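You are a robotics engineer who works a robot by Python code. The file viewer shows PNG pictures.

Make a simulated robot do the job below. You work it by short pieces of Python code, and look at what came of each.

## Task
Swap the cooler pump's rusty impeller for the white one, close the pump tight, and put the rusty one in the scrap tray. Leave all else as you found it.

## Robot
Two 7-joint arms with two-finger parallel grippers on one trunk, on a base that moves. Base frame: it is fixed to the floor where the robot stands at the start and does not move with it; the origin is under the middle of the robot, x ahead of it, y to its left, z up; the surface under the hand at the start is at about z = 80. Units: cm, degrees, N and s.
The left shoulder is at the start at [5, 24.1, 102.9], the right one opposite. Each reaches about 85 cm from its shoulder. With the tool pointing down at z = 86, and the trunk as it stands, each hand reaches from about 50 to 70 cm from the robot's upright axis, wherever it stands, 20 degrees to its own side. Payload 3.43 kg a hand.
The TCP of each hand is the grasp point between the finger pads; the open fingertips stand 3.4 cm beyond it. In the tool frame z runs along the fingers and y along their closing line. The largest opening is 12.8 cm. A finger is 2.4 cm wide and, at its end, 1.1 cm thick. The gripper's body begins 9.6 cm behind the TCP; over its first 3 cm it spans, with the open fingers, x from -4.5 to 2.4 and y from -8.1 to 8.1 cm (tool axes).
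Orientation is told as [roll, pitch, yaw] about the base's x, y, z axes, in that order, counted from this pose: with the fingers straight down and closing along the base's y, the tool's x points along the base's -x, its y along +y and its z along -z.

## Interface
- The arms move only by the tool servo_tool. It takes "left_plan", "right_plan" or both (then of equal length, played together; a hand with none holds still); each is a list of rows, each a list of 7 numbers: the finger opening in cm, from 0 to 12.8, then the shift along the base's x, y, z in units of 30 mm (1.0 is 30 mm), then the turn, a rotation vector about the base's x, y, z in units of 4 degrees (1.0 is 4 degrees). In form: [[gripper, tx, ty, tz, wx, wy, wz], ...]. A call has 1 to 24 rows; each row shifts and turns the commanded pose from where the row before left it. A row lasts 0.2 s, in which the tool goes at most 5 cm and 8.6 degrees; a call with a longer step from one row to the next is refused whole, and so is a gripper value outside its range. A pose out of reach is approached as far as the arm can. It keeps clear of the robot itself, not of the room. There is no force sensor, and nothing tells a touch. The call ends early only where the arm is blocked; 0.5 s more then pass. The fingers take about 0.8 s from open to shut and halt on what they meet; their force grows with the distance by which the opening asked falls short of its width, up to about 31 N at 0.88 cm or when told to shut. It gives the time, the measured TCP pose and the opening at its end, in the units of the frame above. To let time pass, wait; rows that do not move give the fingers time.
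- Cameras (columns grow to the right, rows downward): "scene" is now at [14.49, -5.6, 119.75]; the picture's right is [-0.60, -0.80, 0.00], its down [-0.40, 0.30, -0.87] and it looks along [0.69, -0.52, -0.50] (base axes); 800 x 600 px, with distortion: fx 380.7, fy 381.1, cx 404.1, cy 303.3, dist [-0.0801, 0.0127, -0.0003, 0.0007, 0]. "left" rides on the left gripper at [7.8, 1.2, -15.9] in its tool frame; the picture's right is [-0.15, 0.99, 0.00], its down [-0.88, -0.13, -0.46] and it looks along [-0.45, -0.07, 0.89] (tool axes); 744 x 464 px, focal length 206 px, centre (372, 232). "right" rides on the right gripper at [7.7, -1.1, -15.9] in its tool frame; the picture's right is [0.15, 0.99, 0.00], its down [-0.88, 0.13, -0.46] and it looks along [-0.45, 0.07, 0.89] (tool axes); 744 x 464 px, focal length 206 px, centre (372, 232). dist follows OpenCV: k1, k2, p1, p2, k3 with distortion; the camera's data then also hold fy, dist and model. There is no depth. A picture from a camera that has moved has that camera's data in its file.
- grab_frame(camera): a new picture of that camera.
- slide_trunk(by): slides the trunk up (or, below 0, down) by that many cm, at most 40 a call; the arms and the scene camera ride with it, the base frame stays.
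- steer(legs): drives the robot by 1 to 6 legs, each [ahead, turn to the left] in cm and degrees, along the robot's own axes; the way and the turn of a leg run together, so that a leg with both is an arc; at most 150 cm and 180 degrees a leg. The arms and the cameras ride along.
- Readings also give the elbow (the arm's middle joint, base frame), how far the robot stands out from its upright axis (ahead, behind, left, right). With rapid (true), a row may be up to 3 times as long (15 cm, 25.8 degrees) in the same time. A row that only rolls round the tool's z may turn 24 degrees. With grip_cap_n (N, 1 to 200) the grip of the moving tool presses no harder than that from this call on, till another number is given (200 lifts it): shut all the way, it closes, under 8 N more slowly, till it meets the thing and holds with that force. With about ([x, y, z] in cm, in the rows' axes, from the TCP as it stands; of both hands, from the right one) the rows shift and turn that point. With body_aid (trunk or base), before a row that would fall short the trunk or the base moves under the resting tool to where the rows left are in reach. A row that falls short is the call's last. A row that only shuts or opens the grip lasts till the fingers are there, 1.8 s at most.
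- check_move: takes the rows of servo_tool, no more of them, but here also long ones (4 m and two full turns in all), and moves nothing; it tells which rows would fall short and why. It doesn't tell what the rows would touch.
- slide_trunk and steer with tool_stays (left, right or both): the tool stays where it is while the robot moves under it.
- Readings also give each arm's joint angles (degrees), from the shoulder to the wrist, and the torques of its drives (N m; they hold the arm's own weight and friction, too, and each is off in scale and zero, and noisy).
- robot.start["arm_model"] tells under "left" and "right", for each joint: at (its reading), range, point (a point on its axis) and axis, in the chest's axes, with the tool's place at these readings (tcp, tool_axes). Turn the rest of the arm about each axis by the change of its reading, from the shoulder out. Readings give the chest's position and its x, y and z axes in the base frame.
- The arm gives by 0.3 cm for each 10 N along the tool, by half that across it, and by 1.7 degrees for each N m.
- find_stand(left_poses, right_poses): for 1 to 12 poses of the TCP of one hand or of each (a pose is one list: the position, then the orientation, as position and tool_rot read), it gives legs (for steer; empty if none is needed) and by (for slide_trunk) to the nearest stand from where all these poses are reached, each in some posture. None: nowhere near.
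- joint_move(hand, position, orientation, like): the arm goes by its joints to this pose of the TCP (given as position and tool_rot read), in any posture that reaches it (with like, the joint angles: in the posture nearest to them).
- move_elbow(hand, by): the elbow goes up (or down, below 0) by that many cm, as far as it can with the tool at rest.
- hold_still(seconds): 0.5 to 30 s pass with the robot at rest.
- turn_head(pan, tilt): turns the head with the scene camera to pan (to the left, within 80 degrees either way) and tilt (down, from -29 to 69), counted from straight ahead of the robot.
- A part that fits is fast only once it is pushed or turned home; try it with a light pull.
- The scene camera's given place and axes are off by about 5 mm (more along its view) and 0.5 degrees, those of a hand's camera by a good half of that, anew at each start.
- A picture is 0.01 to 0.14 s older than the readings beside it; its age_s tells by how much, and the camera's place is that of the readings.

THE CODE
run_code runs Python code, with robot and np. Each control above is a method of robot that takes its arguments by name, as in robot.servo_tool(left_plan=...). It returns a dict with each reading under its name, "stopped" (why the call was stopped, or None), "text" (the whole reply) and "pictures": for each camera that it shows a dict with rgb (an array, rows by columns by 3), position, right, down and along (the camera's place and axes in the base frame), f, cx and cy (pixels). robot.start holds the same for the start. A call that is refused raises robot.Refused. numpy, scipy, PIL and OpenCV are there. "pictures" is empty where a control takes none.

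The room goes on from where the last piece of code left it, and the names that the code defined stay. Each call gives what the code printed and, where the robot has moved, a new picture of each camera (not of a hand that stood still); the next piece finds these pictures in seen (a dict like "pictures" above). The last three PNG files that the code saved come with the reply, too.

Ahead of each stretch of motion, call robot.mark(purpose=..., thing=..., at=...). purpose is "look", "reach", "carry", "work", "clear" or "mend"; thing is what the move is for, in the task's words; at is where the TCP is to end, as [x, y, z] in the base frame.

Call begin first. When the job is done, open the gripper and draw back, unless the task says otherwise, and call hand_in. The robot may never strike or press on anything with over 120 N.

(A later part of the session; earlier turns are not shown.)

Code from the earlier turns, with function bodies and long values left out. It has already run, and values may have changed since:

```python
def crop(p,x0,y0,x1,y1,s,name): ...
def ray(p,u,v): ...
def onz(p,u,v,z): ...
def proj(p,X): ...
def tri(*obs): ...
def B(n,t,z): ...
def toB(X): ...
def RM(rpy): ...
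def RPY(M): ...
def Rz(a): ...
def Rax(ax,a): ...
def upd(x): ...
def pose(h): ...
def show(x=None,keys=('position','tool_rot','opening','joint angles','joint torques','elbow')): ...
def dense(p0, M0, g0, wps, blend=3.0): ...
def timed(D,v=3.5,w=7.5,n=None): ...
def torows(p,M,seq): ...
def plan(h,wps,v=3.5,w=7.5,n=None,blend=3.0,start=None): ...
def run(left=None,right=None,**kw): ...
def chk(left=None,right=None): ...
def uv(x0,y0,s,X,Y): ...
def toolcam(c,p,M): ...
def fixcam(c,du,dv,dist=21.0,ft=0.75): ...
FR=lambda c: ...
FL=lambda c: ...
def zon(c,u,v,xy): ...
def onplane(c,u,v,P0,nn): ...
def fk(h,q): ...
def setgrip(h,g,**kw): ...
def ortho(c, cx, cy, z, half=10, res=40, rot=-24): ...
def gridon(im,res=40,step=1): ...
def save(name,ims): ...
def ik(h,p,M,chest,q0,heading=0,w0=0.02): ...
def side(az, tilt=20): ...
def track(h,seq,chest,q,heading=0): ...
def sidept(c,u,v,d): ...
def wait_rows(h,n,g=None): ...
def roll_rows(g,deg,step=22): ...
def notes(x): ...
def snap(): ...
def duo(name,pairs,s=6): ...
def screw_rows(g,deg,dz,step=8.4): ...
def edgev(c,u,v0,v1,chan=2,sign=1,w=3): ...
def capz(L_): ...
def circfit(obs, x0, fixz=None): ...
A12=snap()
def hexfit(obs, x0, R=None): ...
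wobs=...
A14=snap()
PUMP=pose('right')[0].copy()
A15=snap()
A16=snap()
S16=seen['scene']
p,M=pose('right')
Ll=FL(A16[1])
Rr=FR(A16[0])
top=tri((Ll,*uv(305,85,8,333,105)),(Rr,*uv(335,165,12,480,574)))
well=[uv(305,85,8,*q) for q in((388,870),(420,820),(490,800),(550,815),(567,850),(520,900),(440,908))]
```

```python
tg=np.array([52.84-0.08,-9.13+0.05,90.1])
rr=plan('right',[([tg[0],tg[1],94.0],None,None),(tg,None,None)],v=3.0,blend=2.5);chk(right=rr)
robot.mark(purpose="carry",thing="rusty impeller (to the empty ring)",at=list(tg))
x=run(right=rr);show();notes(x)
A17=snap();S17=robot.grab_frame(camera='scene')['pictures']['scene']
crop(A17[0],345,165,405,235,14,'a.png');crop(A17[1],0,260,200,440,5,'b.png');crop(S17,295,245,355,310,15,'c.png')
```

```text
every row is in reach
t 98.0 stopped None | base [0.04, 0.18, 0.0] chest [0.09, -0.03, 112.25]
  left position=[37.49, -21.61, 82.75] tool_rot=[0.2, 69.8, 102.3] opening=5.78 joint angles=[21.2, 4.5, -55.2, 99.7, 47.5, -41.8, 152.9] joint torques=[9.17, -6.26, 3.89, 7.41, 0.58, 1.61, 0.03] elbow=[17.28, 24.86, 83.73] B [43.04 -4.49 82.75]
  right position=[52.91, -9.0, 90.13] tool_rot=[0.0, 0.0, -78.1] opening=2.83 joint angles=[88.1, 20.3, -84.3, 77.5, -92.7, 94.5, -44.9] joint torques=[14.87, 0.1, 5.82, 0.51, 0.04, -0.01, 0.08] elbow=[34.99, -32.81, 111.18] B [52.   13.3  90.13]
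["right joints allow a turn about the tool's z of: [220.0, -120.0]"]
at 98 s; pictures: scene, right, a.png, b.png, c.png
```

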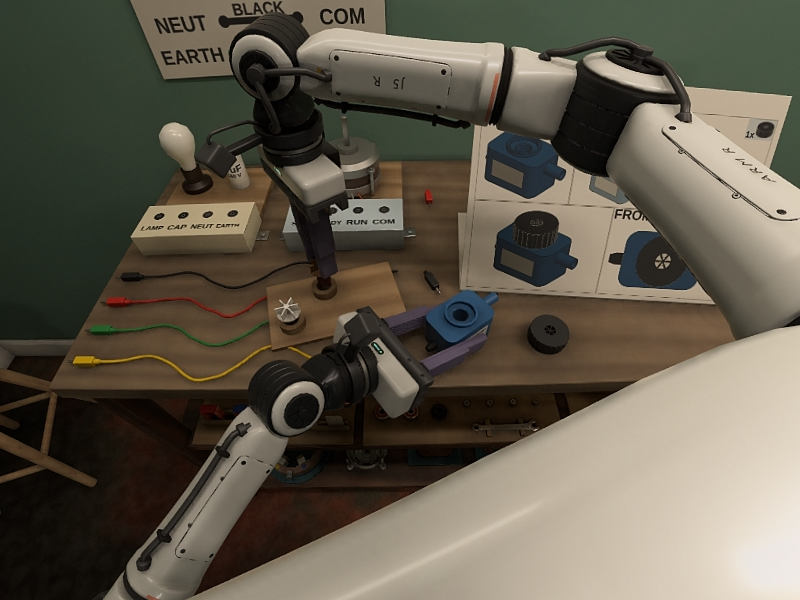

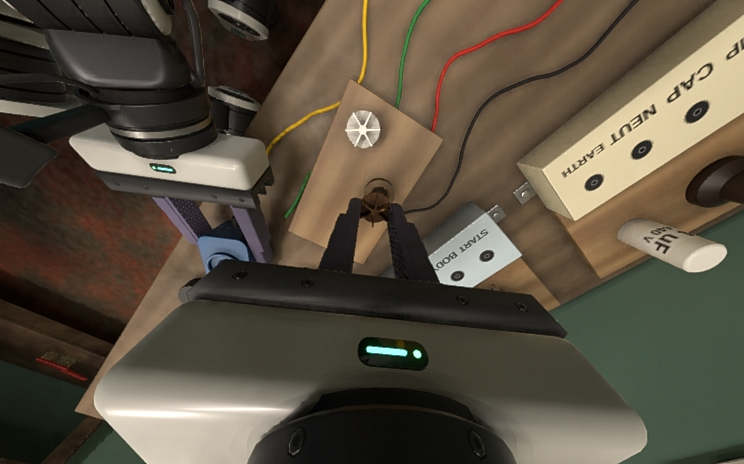

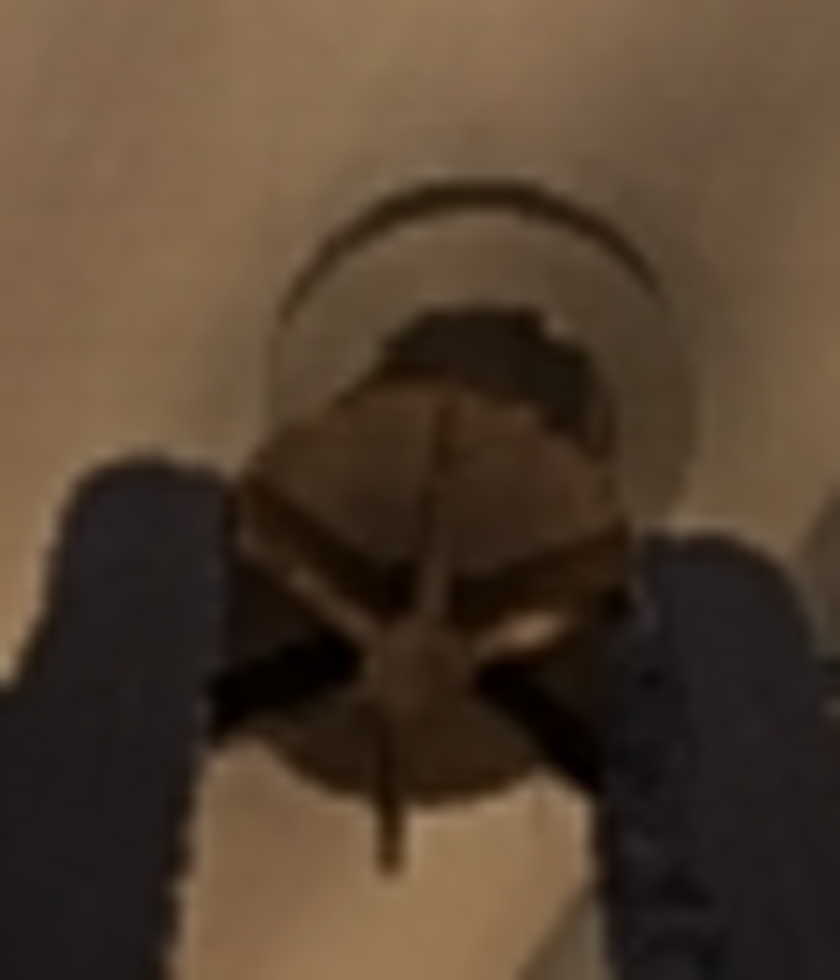

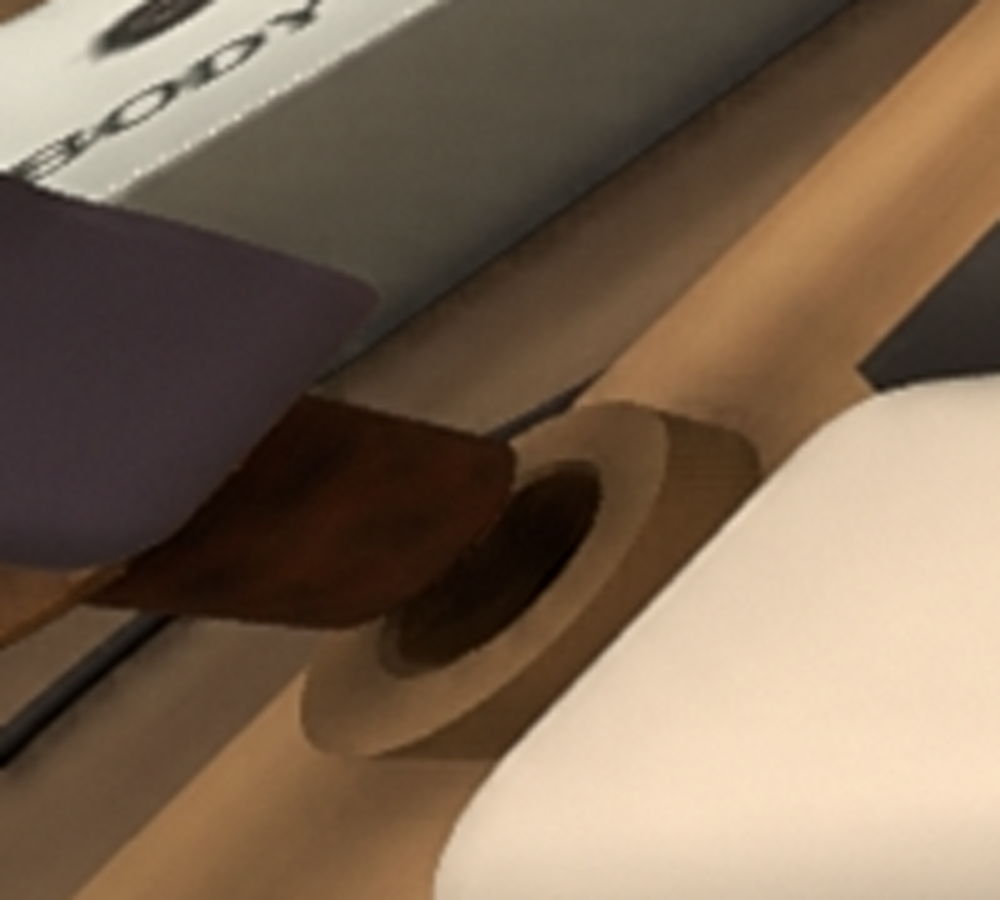

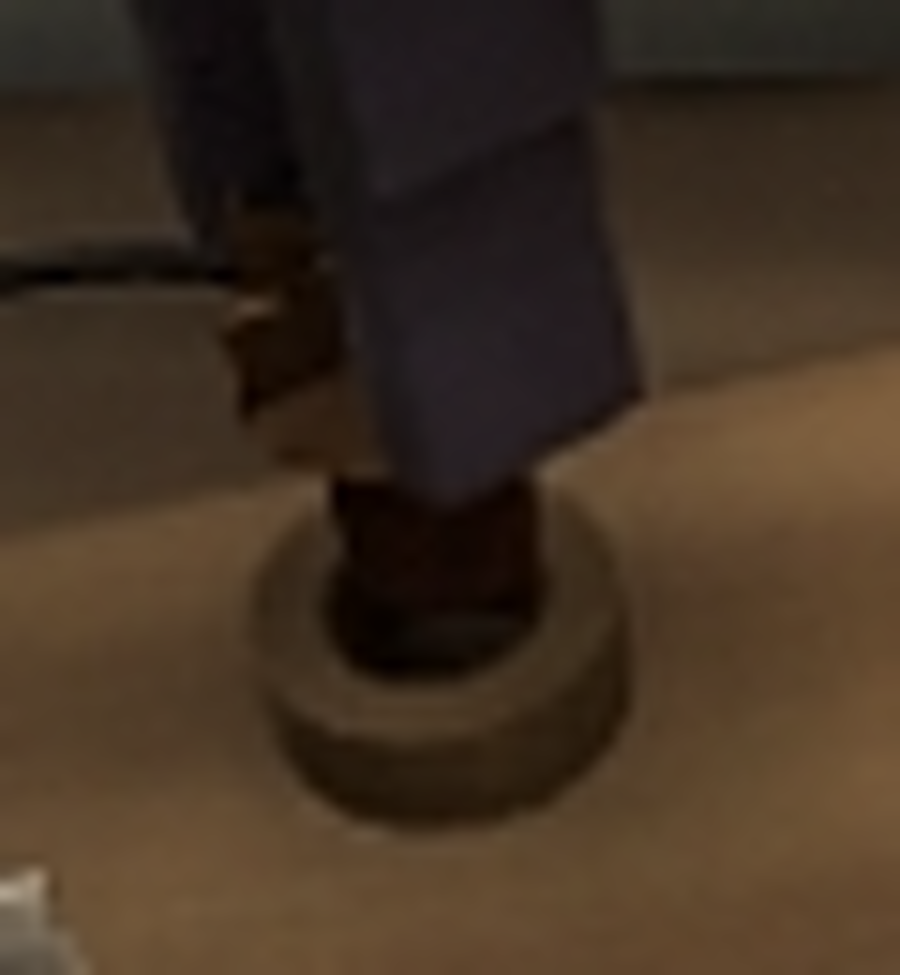

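```python
def lat(c,q,ref):
    # signed distance of ref (xy) from the vertical plane through the pixel's ray; + = ray passes left of ref
    o,d=ray(c,*q);h=d[:2]/np.linalg.norm(d[:2]);l=np.array([-h[1],h[0]]);return round(float((o[:2]-np.array(ref[:2]))@l),3),l.round(2)
Ll=FL(A17[1]);Rr=FR(A17[0]);p,M=pose('right')
hl=circfit([(Ll,[uv(0,260,5,*q) for q in((580,461),(602,490),(560,575),(480,645),(425,667),(397,640))])],[52.8,-9.1,1,82.48],82.48);print('hole L',hl)
hl2=circfit([(Ll,[uv(0,260,5,*q) for q in((610,402),(667,450),(620,570),(480,700),(360,755),(301,705))])],[52.8,-9.1,1.8,82.48],82.48);print('outer L',hl2)
for q in((320,396),(490,438),(110,607),(320,629)): print(lat(Ll,uv(0,260,5,*q),hl2[0]))
hr=circfit([(Rr,[uv(345,165,14,*q) for q in((272,370),(320,275),(400,220),(480,207),(570,228),(650,290),(697,400),(688,490))])],[52.8,-9.1,1.8,82.48],82.48);print('outer R',hr)
hr2=circfit([(Rr,[uv(345,165,14,*q) for q in((385,358),(420,320),(480,306),(540,318),(590,355),(612,420))])],[52.8,-9.1,1.0,82.48],82.48);print('hole R',hr2)
tp=onz(Rr,*uv(345,165,14,420,670),p[2]-2.66);print('hub',tp,p)
dr=circfit([(Rr,[uv(345,165,14,*q) for q in((250,470),(320,410),(440,378),(540,405),(610,475),(270,750),(410,806),(520,780))])],[52.8,-9.1,1.6,p[2]-4.1],p[2]-4.1);print('disc',dr)
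sv=lambda X,Y:np.array(uv(295,245,15,X,Y))-0.5
hs=circfit([(S17,[sv(*q) for q in((250,620),(290,710),(420,742),(540,705),(622,600),(600,530))])],[52.8,-9.1,1.8,82.48],82.48);print('outer S',hs)
for q in((333,490),(345,560),(540,490),(547,570)): print(lat(S17,sv(*q),hs[0]))
```

```text
hole L (array([52.51, -8.91,  1.04]), np.float64(0.023121696348008536))
outer L (array([52.55, -8.87,  1.8 ]), np.float64(0.05296170030040259))
(-1.142, array([0.02, 1.  ]))
(-1.116, array([0.02, 1.  ]))
(0.758, array([-0.08,  1.  ]))
(0.772, array([-0.08,  1.  ]))
outer R (array([53.42, -8.71,  1.85]), np.float64(0.03165372851046233))
hole R (array([53.47, -8.71,  1.07]), np.float64(0.02774729919506358))
hub [52.96 -9.08 87.47] [52.91 -9.   90.13]
disc (array([53.03, -9.08,  1.66]), np.float64(0.0330163024094674))
outer S (array([53.07, -8.03,  1.85]), np.float64(0.043979081441291035))
(0.68, array([0.1 , 0.99]))
(0.743, array([0.1 , 0.99]))
(-1.27, array([0.15, 0.99]))
(-1.163, array([0.15, 0.99]))
at 98 s; pictures: none, as the robot has not moved
```

```python
def drows(g,*ds): return [[g,d[0]/3,d[1]/3,d[2]/3,0,0,0] for d in ds]
p,M=pose('right')
robot.mark(purpose="carry",thing="rusty impeller (into the empty ring)",at=list(p+[0.42,0.19,-2.0]))
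x=run(right=drows(0,(0.25,0.11,-0.1),(0.17,0.08,-0.15),(0,0,-0.25),(0,0,-0.3),(0,0,-0.3)));show()
A18=snap();crop(A18[0],345,165,405,235,14,'a.png');crop(A18[1],0,260,200,440,5,'b.png')
```

```text
t 99.3 stopped None | base [0.04, 0.18, 0.0] chest [0.09, -0.04, 112.25]
  left position=[37.49, -21.61, 82.74] tool_rot=[0.2, 69.8, 102.3] opening=5.78 joint angles=[21.2, 4.5, -55.2, 99.7, 47.5, -41.8, 152.9] joint torques=[9.08, -6.63, 3.94, 7.49, 0.63, 1.61, -0.01] elbow=[17.28, 24.86, 83.73] B [43.04 -4.49 82.74]
  right position=[53.22, -8.94, 89.08] tool_rot=[0.1, 0.0, -78.1] opening=2.83 joint angles=[87.1, 19.8, -84.8, 76.3, -93.5, 93.4, -45.6] joint torques=[15.14, 0.23, 5.76, 0.17, -0.01, -0.03, 0.06] elbow=[35.16, -32.75, 110.93] B [52.26 13.48 89.08]
at 99 s; pictures: scene, right, a.png, b.png
```

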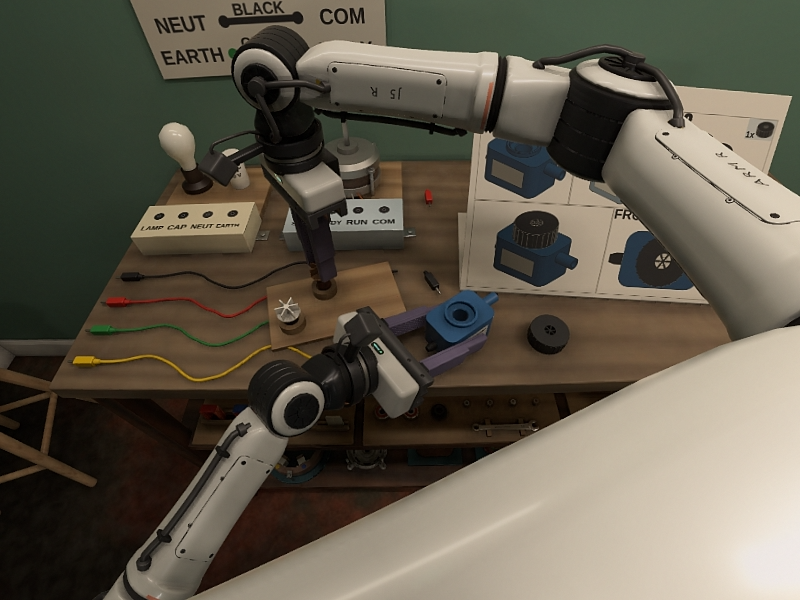

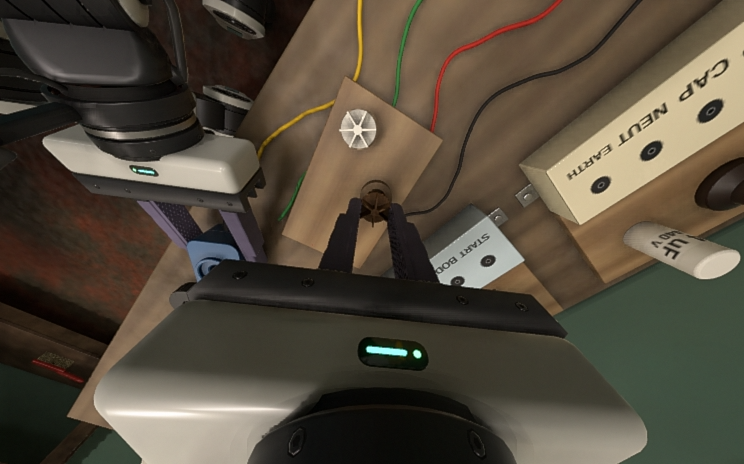

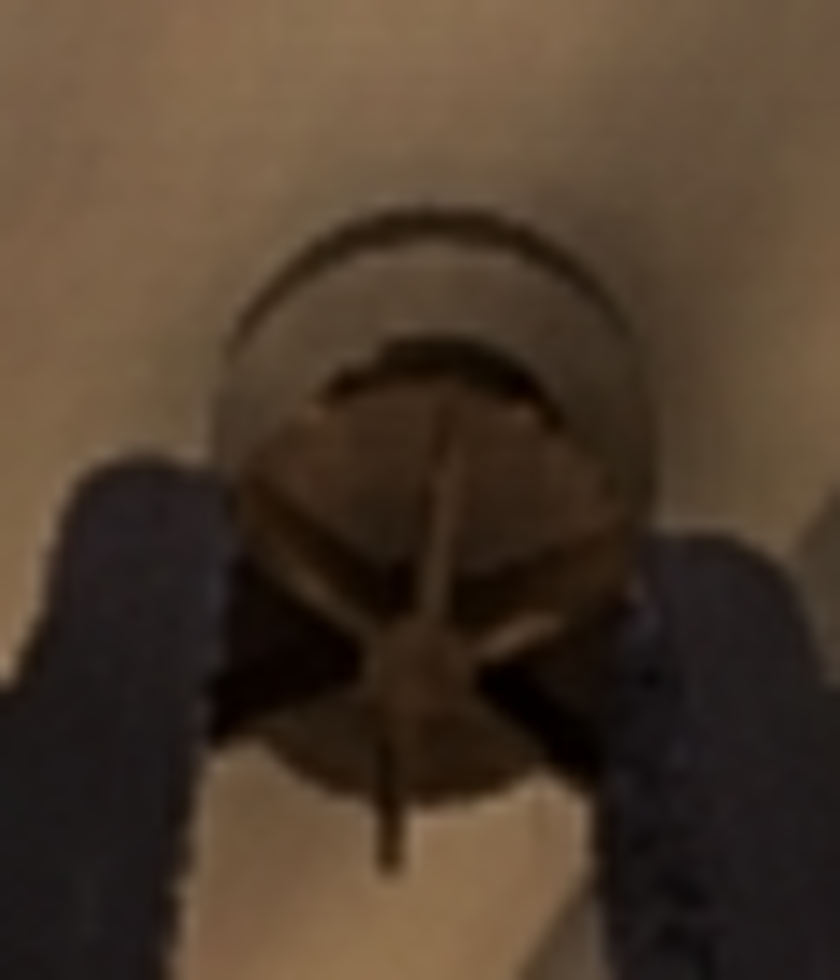

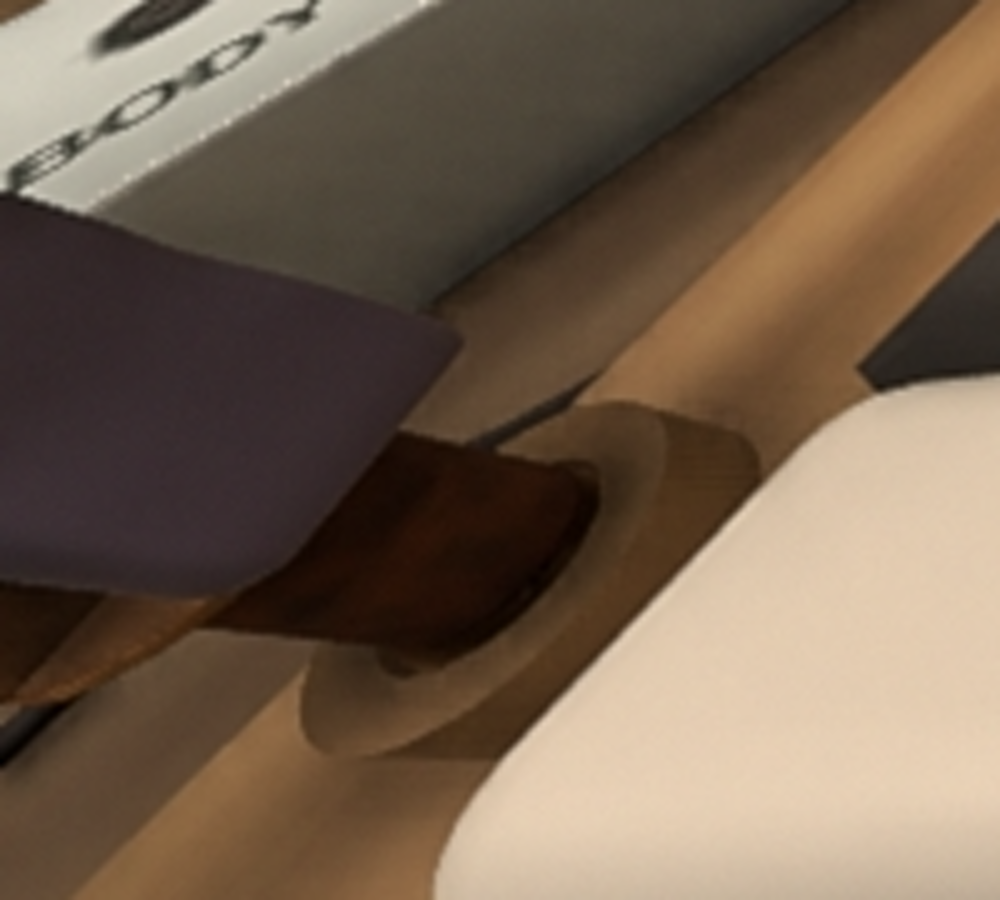

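```python
x=run(right=drows(0,(0,0.06,-0.2),(0,0.02,-0.3),(0,0,-0.35),(0,0,-0.25)));show()
A19=snap();crop(A19[0],325,95,415,235,8,'a.png');crop(A19[1],0,260,200,440,5,'b.png')
```

```text
t 100.4 stopped None | base [0.04, 0.18, 0.0] chest [0.09, -0.04, 112.25]
  left position=[37.49, -21.61, 82.74] tool_rot=[0.2, 69.8, 102.3] opening=5.78 joint angles=[21.2, 4.5, -55.2, 99.7, 47.5, -41.8, 152.9] joint torques=[9.11, -6.44, 3.92, 7.54, 0.62, 1.62, -0.02] elbow=[17.28, 24.86, 83.73] B [43.04 -4.49 82.74]
  right position=[53.33, -8.86, 87.8] tool_rot=[0.0, 0.0, -78.1] opening=2.83 joint angles=[86.1, 19.6, -85.4, 76.2, -94.3, 92.3, -45.6] joint torques=[15.14, 0.52, 5.72, 0.43, 0.05, 0.08, 0.08] elbow=[35.25, -32.81, 110.31] B [52.32 13.6  87.8 ]
at 100 s; pictures: scene, right, a.png, b.png
```

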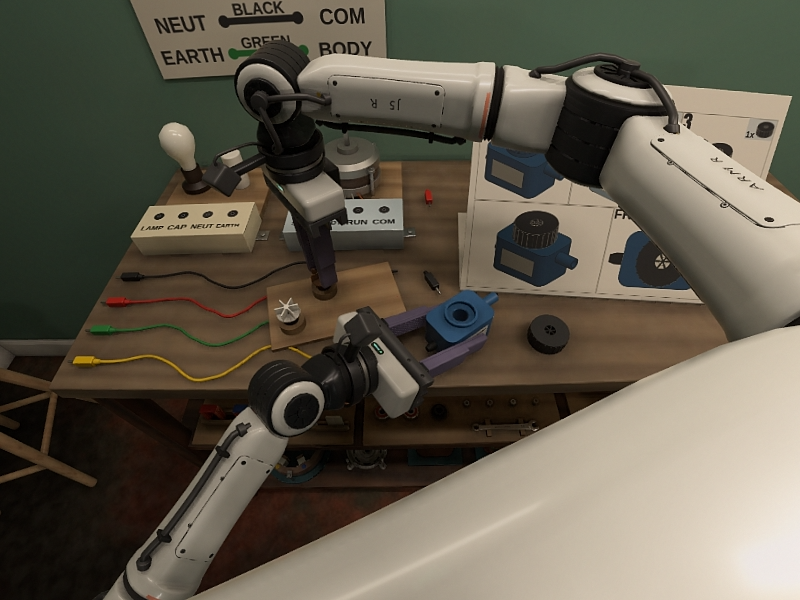

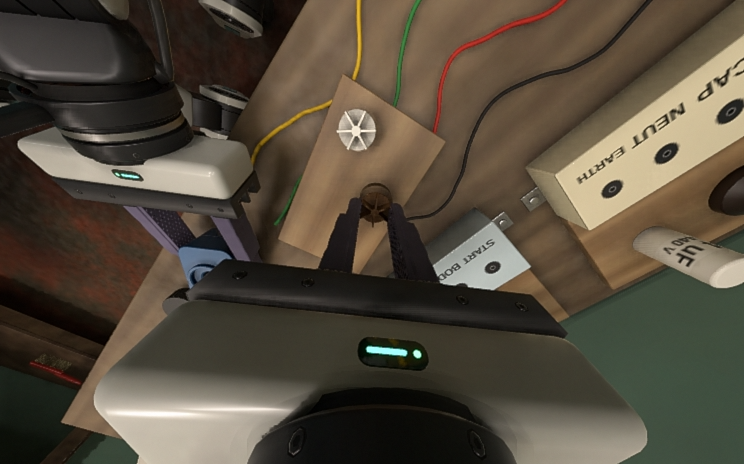

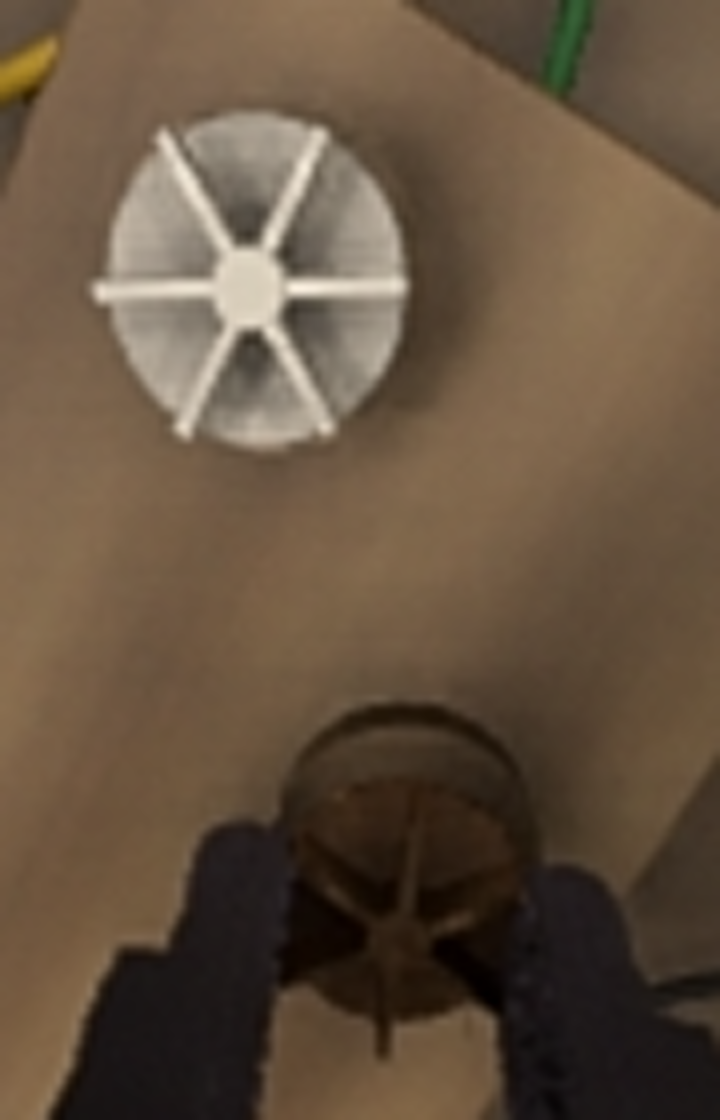

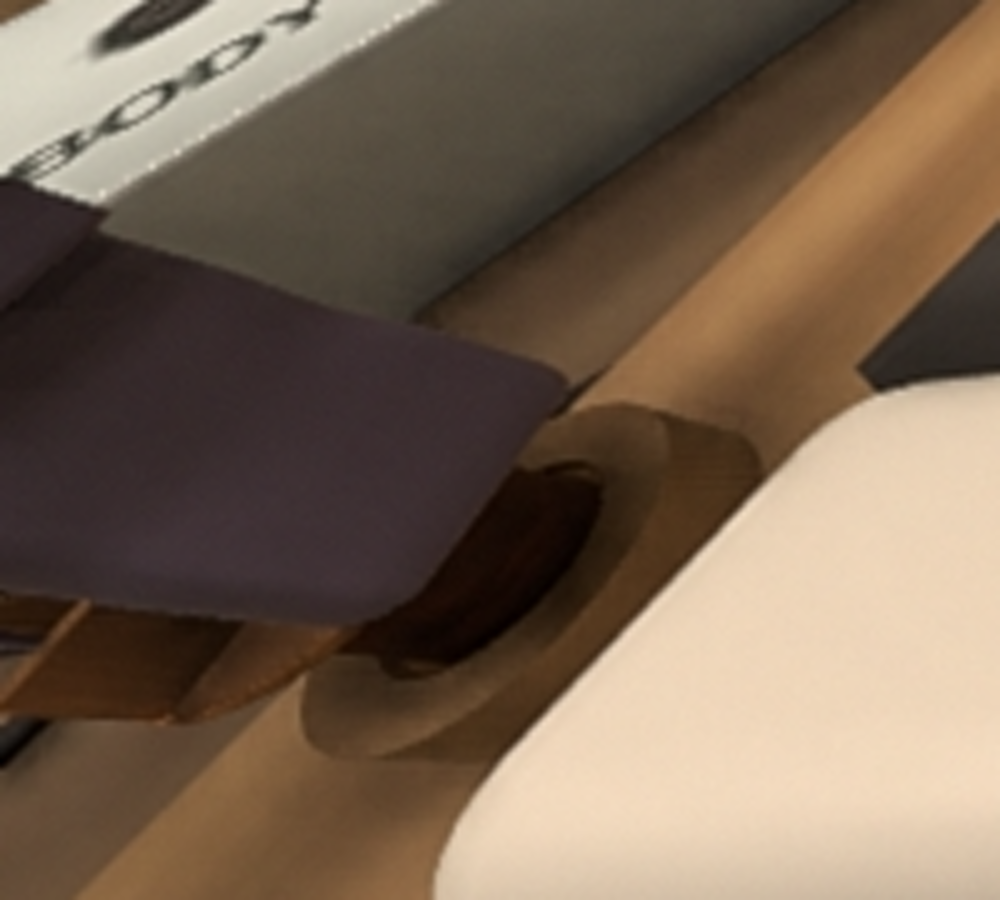

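```python
RUSTY=pose('right')
wt=[uv(325,95,8,*q) for q in((161,130),(325,130),(407,289),(331,437),(181,439),(92,293))]
Rr=FR(A19[0])
print(hexfit([(Rr,wt)],[49.3,-2.8,85.3,81],1.63))
print(hexfit([(Rr,wt)]+wobs,[49.3,-2.8,85.3,81]))
print(tri((Rr,*uv(325,95,8,249,288)),(FR(A17[0]),363.3,129.6),(FR(A12[0]),*uv(495,0,8,498,173))))
for z in(84.9,85.2):print(onz(Rr,*uv(325,95,8,249,288),z))
S19=seen['scene']
print(proj(S19,[[49.3,-2.8,85.2]]))
```

```text
(array([49.21, -2.73, 84.87, 80.84]), np.float64(0.28870059885306887))
(array([49.16, -2.79, 84.88, 81.05,  1.62]), np.float64(2.069970461260141))
(array([49.31, -2.71, 84.57]), [0.12, 0.13, 0.01])
[49.2  -2.71 84.9 ]
[49.22 -2.7  85.2 ]
[[291.77 302.96]]
at 100 s; pictures: none, as the robot has not moved
```

```python
p,M=pose('right')
robot.mark(purpose="clear",thing="rusty impeller (parked in the ring)",at=list(p+[0,0,2]))
run(right=drows(0,(0,0,-0.2)))
setgrip('right',4.3)
p=pose('right')[0]
tg=np.array([49.2,-2.71,87.5])
robot.mark(purpose="reach",thing="white impeller",at=list(tg))
rr=plan('right',[([p[0],p[1],90.2],None,None),([tg[0],tg[1],90.2],RM([0,0,-99]),None),(tg,None,None)],v=1.3,blend=1.2)
x=run(right=rr);show()
A20=snap();crop(A20[0],335,165,415,275,10,'a.png')
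```

```text
t 104.2 stopped None | base [0.04, 0.18, 0.0] chest [0.09, -0.04, 112.25]
  left position=[37.49, -21.62, 82.74] tool_rot=[0.2, 69.8, 102.3] opening=5.78 joint angles=[21.2, 4.5, -55.2, 99.7, 47.5, -41.9, 152.9] joint torques=[9.04, -6.35, 3.93, 7.48, 0.65, 1.63, -0.02] elbow=[17.28, 24.86, 83.73] B [43.04 -4.5  82.74]
  right position=[49.01, -2.7, 87.37] tool_rot=[-0.1, 0.2, -98.8] opening=4.32 joint angles=[85.2, 13.8, -85.7, 81.3, -94.9, 92.3, -14.1] joint torques=[14.66, 0.33, 5.82, 0.7, -0.05, -0.05, 0.13] elbow=[35.31, -29.62, 110.21] B [45.87 17.47 87.37]
at 104 s; pictures: scene, right, a.png
```

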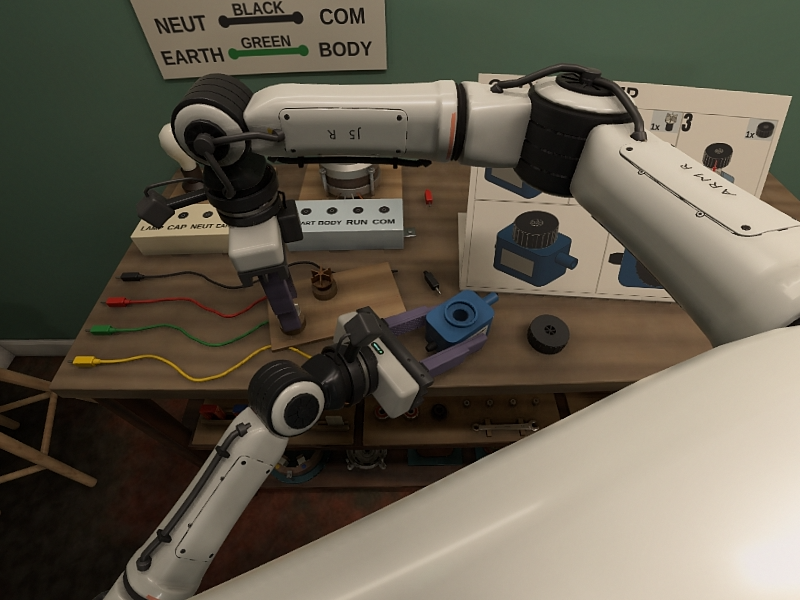

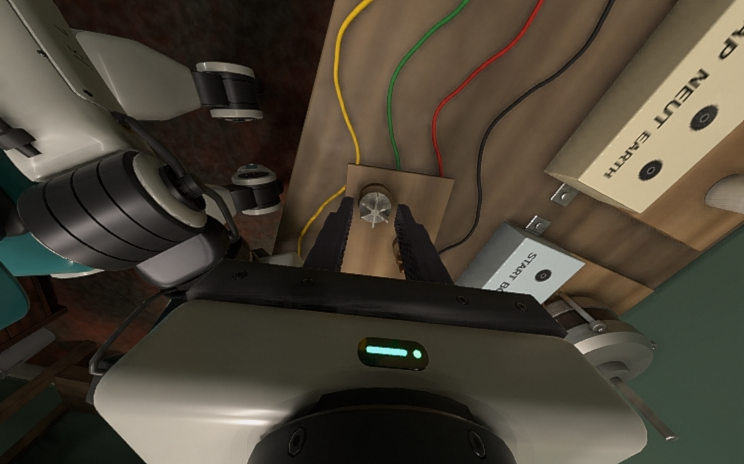

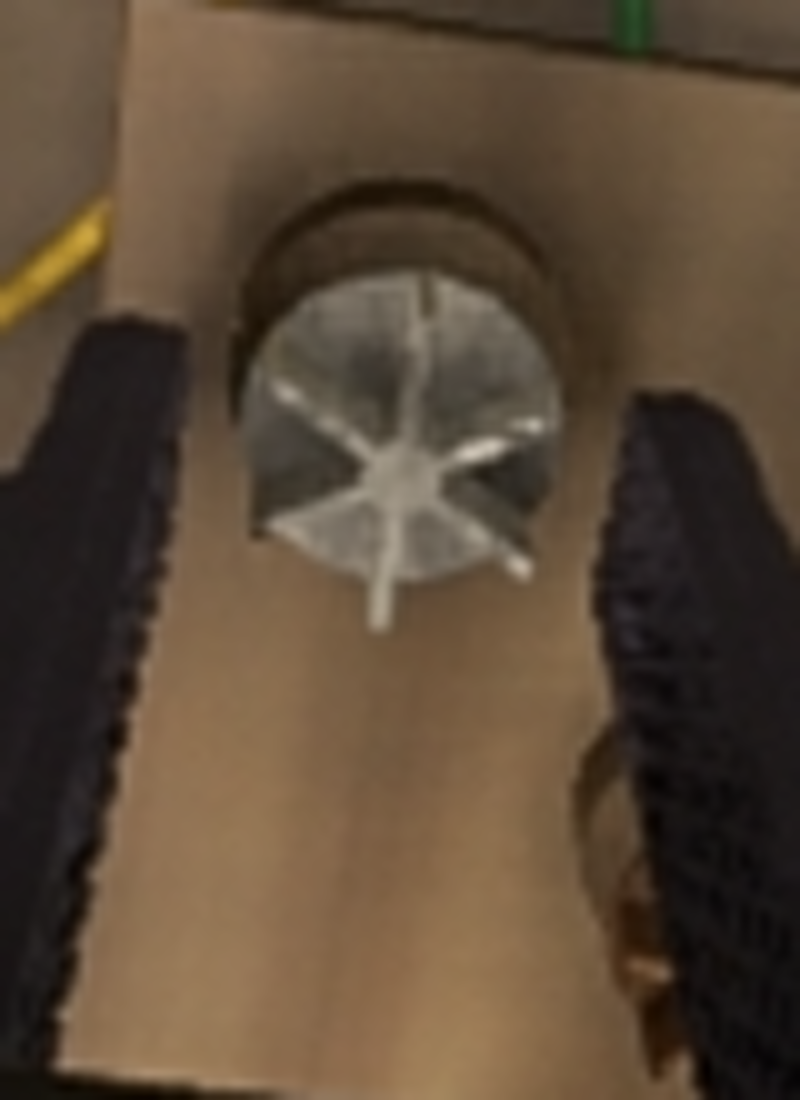

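```python
setgrip('right',0);show()
A21=snap()
p,M=pose('right')
robot.mark(purpose="carry",thing="white impeller",at=list(p+[0,0,3.0]))
x=run(right=plan('right',[(p+[0,0,3.0],None,None)],v=0.8));show()
A22=snap()
crop(np.hstack([a[0]['rgb'][180:240,345:405] for a in(A16,A21,A22)]),0,0,180,60,8,'a.png')
```

```text
t 105.8 stopped None | base [0.04, 0.18, 0.0] chest [0.09, -0.03, 112.25]
  left position=[37.5, -21.61, 82.74] tool_rot=[0.2, 69.8, 102.3] opening=5.78 joint angles=[21.2, 4.5, -55.2, 99.7, 47.5, -41.8, 152.9] joint torques=[9.06, -6.43, 3.93, 7.46, 0.66, 1.61, -0.03] elbow=[17.28, 24.86, 83.73] B [43.05 -4.49 82.74]
  right position=[49.21, -2.74, 87.32] tool_rot=[-0.2, 0.3, -99.3] opening=2.83 joint angles=[85.3, 13.7, -85.7, 81.0, -94.8, 92.3, -13.7] joint torques=[14.26, 0.35, 5.82, 0.41, -0.09, -0.03, 0.11] elbow=[35.84, -29.66, 109.88] B [46.07 17.51 87.32]
t 107.2 stopped None | base [0.04, 0.18, 0.0] chest [0.09, -0.03, 112.25]
  left position=[37.49, -21.61, 82.74] tool_rot=[0.2, 69.8, 102.3] opening=5.78 joint angles=[21.2, 4.5, -55.2, 99.7, 47.5, -41.8, 152.9] joint torques=[8.99, -6.48, 3.85, 7.48, 0.62, 1.61, 0.01] elbow=[17.28, 24.86, 83.73] B [43.04 -4.49 82.74]
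  right position=[49.24, -2.64, 90.41] tool_rot=[-0.2, 0.3, -99.3] opening=2.83 joint angles=[88.1, 13.7, -83.9, 81.0, -92.5, 95.1, -13.6] joint torques=[15.01, -0.41, 5.98, -0.09, 0.04, 0.1, 0.07] elbow=[35.62, -29.68, 111.31] B [46.06 17.62 90.41]
at 107 s; pictures: scene, right, a.png
```

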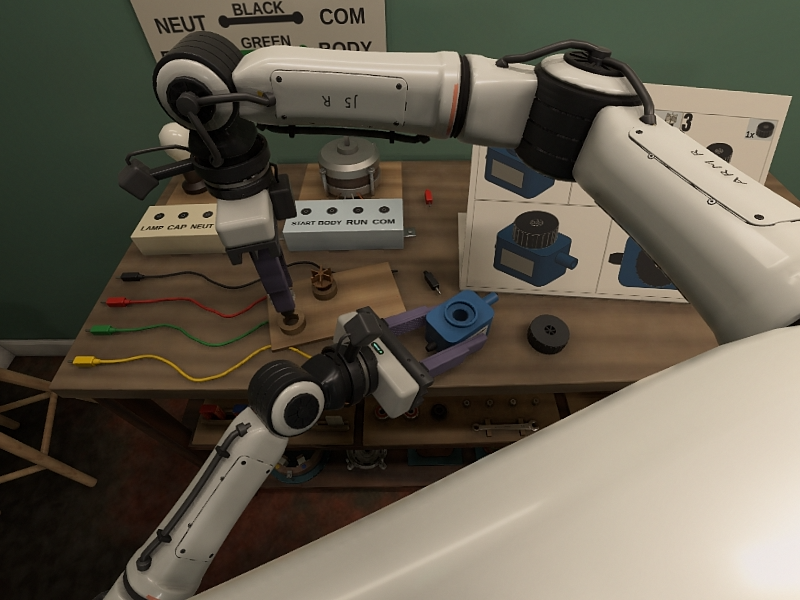

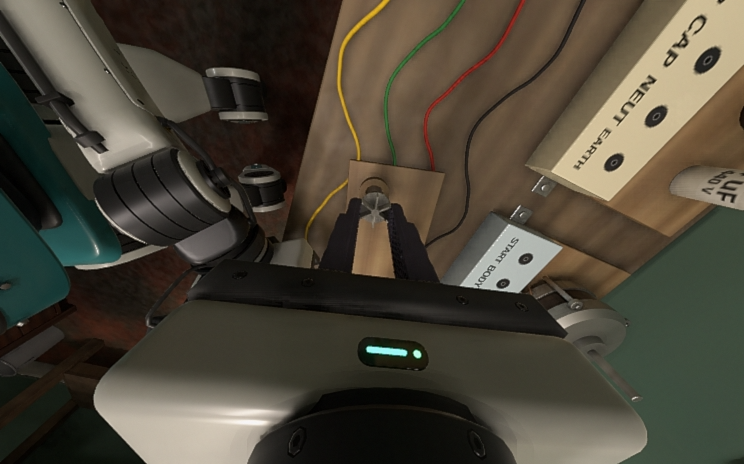

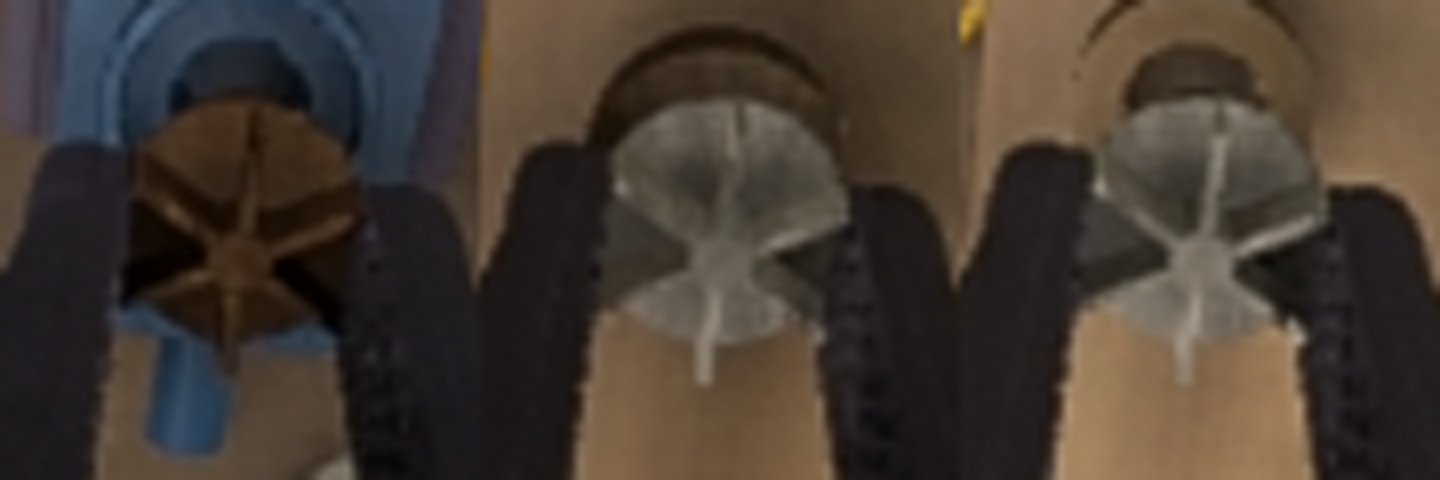

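```python
tg=np.array([38.03,-23.53,92.3])
rr=plan('right',[([49.2,-3.5,94.6],None,None),([46.5,-18,94.6],RM([0,0,-84]),None),([tg[0],tg[1],94.6],RM([0,0,-78.1]),None),(tg,None,None)],v=2.6,blend=1.8);chk(right=rr)
robot.mark(purpose="carry",thing="white impeller (to the pump)",at=list(tg))
x=run(right=rr);show();notes(x)
A23=snap();S23=robot.grab_frame(camera='scene')['pictures']['scene']
crop(A23[0],335,165,415,245,12,'a.png');crop(A23[1],305,95,425,225,8,'b.png');crop(S23,435,275,490,335,16,'c.png')
```

```text
every row is in reach
t 110.4 stopped None | base [0.04, 0.18, 0.0] chest [0.09, -0.04, 112.27]
  left position=[37.5, -21.61, 82.74] tool_rot=[0.1, 69.8, 102.3] opening=5.78 joint angles=[21.2, 4.5, -55.2, 99.7, 47.5, -41.8, 152.9] joint torques=[8.83, -7.04, 3.85, 7.52, 0.66, 1.65, -0.02] elbow=[17.28, 24.86, 83.73] B [43.05 -4.49 82.74]
  right position=[37.75, -23.49, 92.06] tool_rot=[-0.3, 0.0, -77.8] opening=2.83 joint angles=[86.8, 57.9, -79.0, 122.0, -86.8, 98.2, -38.0] joint torques=[9.6, 0.48, 5.27, -0.12, -0.07, -0.04, 0.13] elbow=[23.43, -49.31, 111.63] B [44.04 -6.1  92.06]
["right joints allow a turn about the tool's z of: [210.0, -130.0]"]
at 110 s; pictures: scene, right, a.png, b.png, c.png
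```

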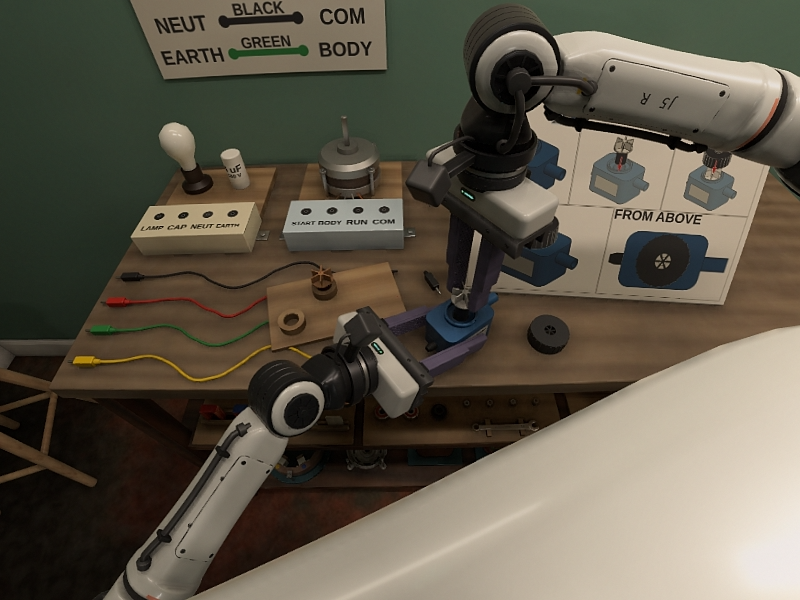

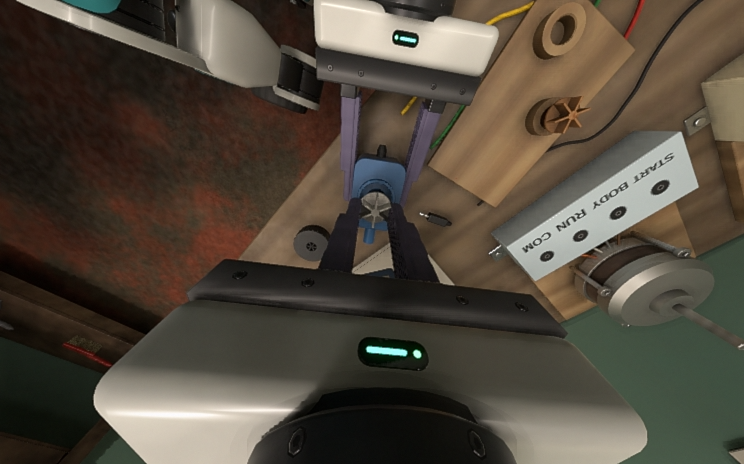

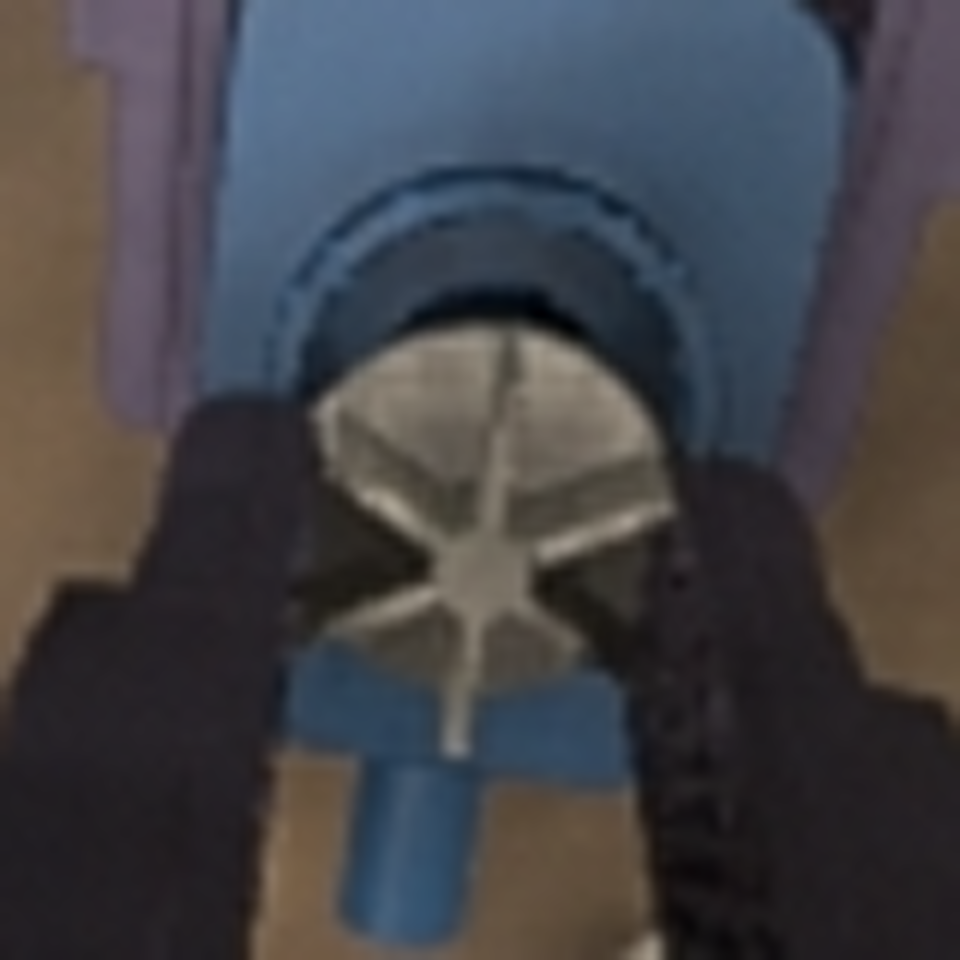

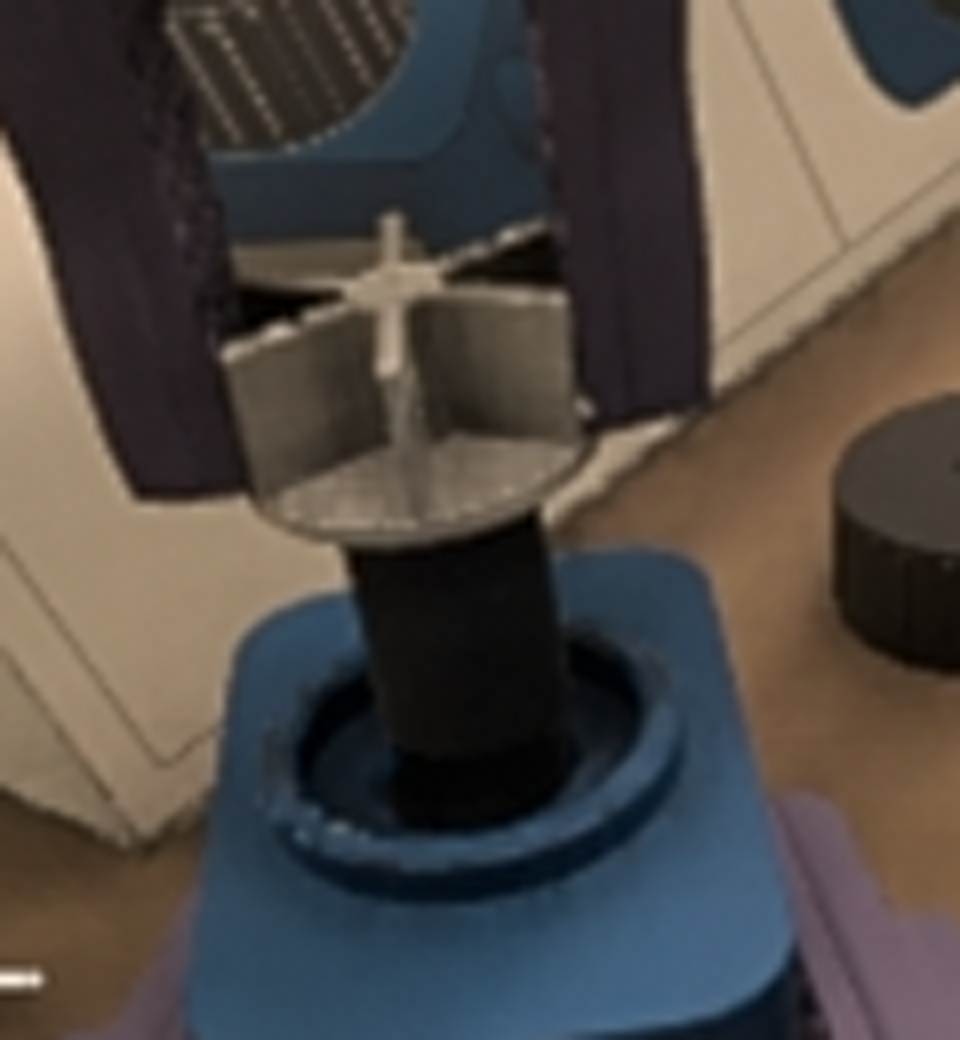

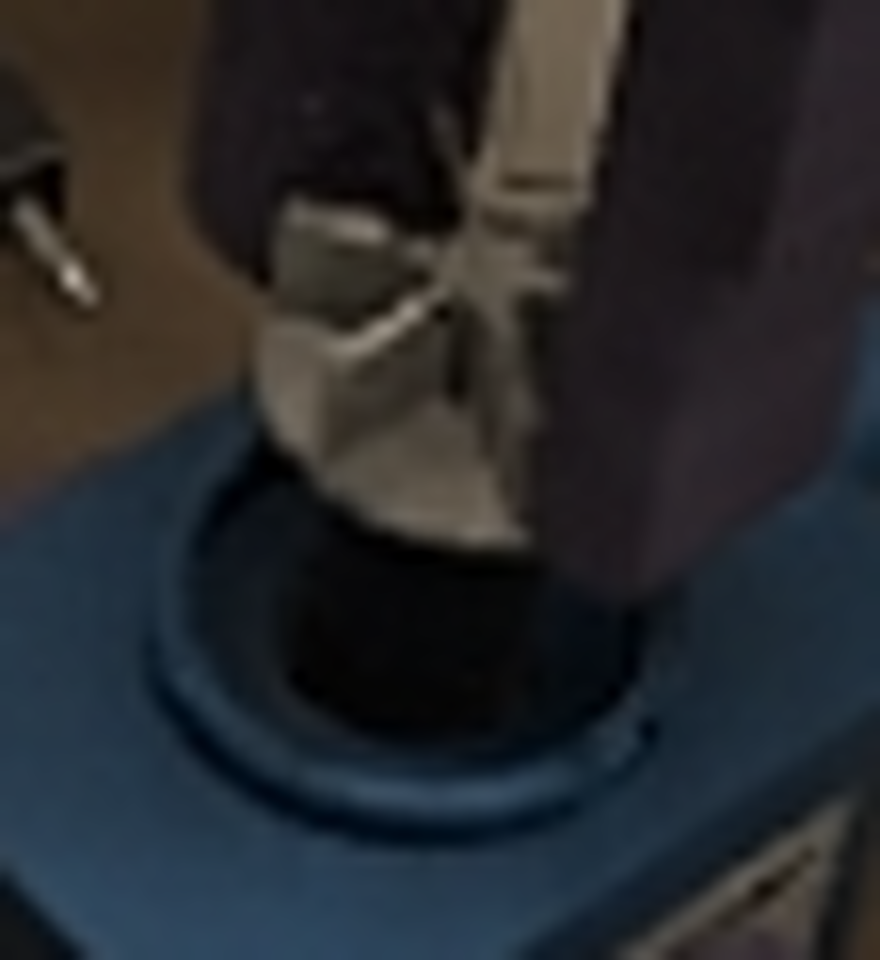

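```python
Ll=FL(A23[1]);Rr=FR(A23[0]);p,M=pose('right')
top=tri((Ll,*uv(305,95,8,391,286)),(Rr,*uv(335,165,12,483,574)));print('top',top,M.T@(top[0]-p))
for nm,A_,ql,qr in(('seated rusty',A14,uv(315,125,10,465,503),uv(335,165,12,480,574)),('half out',A15,uv(310,135,6,947-660,798-660),uv(335,165,12,480,574))):
    print(nm,tri((FL(A_[1]),*ql),(FR(A_[0]),*qr)))
wellc=circfit([(Ll,well)],[38,-23.6,1,84.6],84.6)[0];print('well',wellc)
for q in((342,550),(392,745),(541,512),(570,700)): print(lat(Ll,uv(305,95,8,*q),wellc))
nk=[uv(335,165,12,*q) for q in((278,330),(320,245),(400,192),(490,178),(590,196),(670,255),(710,340))]
nk15=[uv(320,165,6,q[0]-660,q[1]) for q in((885,190),(905,152),(945,120),(990,111),(1040,120),(1085,155),(1108,205))]
print('neck now',circfit([(Rr,nk)],[38,-23.6,2.2,85.4],85.4),p)
print('neck at A15',circfit([(FR(A15[0]),nk15)],[38,-23.6,2.2,85.4],85.4),'tcp [38.05 -23.55]')
S16c=circfit([(S16,[np.array(uv(440,265,16,*q))-0.5 for q in((85,790),(140,915),(370,965),(540,900),(595,770))])],[38,-23,2.1,85.4],85.4);print(S16c)
for q in((255,520),(262,610),(497,560),(485,630)): print(lat(S16,np.array(uv(440,265,16,*q))-0.5,S16c[0]))
S23c=circfit([(S23,[np.array(uv(435,275,16,*q))-0.5 for q in((165,630),(220,755),(450,805),(620,740),(675,610))])],[38,-23,2.1,85.4],85.4);print(S23c)
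print('hub S16',lat(S16,np.array(uv(440,265,16,425,250))-0.5,S16c[0]),'hub S23',lat(S23,np.array(uv(435,275,16,487,260))-0.5,S23c[0]))
```

```text
top (array([ 37.94, -23.43,  89.81]), [0.03, 0.03]) [0.02 0.21 2.25]
seated rusty (array([ 37.9 , -23.47,  86.23]), [0.02, 0.02])
half out (array([ 38.04, -23.41,  87.89]), [0.01, 0.01])
well [ 38.13 -23.67   0.97]
(0.849, array([0.94, 0.35]))
(0.822, array([0.94, 0.35]))
(-1.076, array([0.97, 0.22]))
(-1.098, array([0.98, 0.22]))
neck now (array([ 38.  , -23.4 ,   2.15]), np.float64(0.037302581669180324)) [ 37.75 -23.49  92.06]
neck at A15 (array([ 38.05, -23.2 ,   2.03]), np.float64(0.02365042437559639)) tcp [38.05 -23.55]
(array([ 38.22, -22.65,   2.16]), np.float64(0.1474860398059219))
(0.927, array([0.6, 0.8]))
(0.752, array([0.61, 0.79]))
(-0.989, array([0.65, 0.76]))
(-1.016, array([0.65, 0.76]))
(array([ 38.22, -22.65,   2.16]), np.float64(0.14745878177679472))
hub S16 (0.019, array([0.63, 0.78])) hub S23 (-0.091, array([0.63, 0.78]))
at 110 s; pictures: none, as the robot has not moved
```

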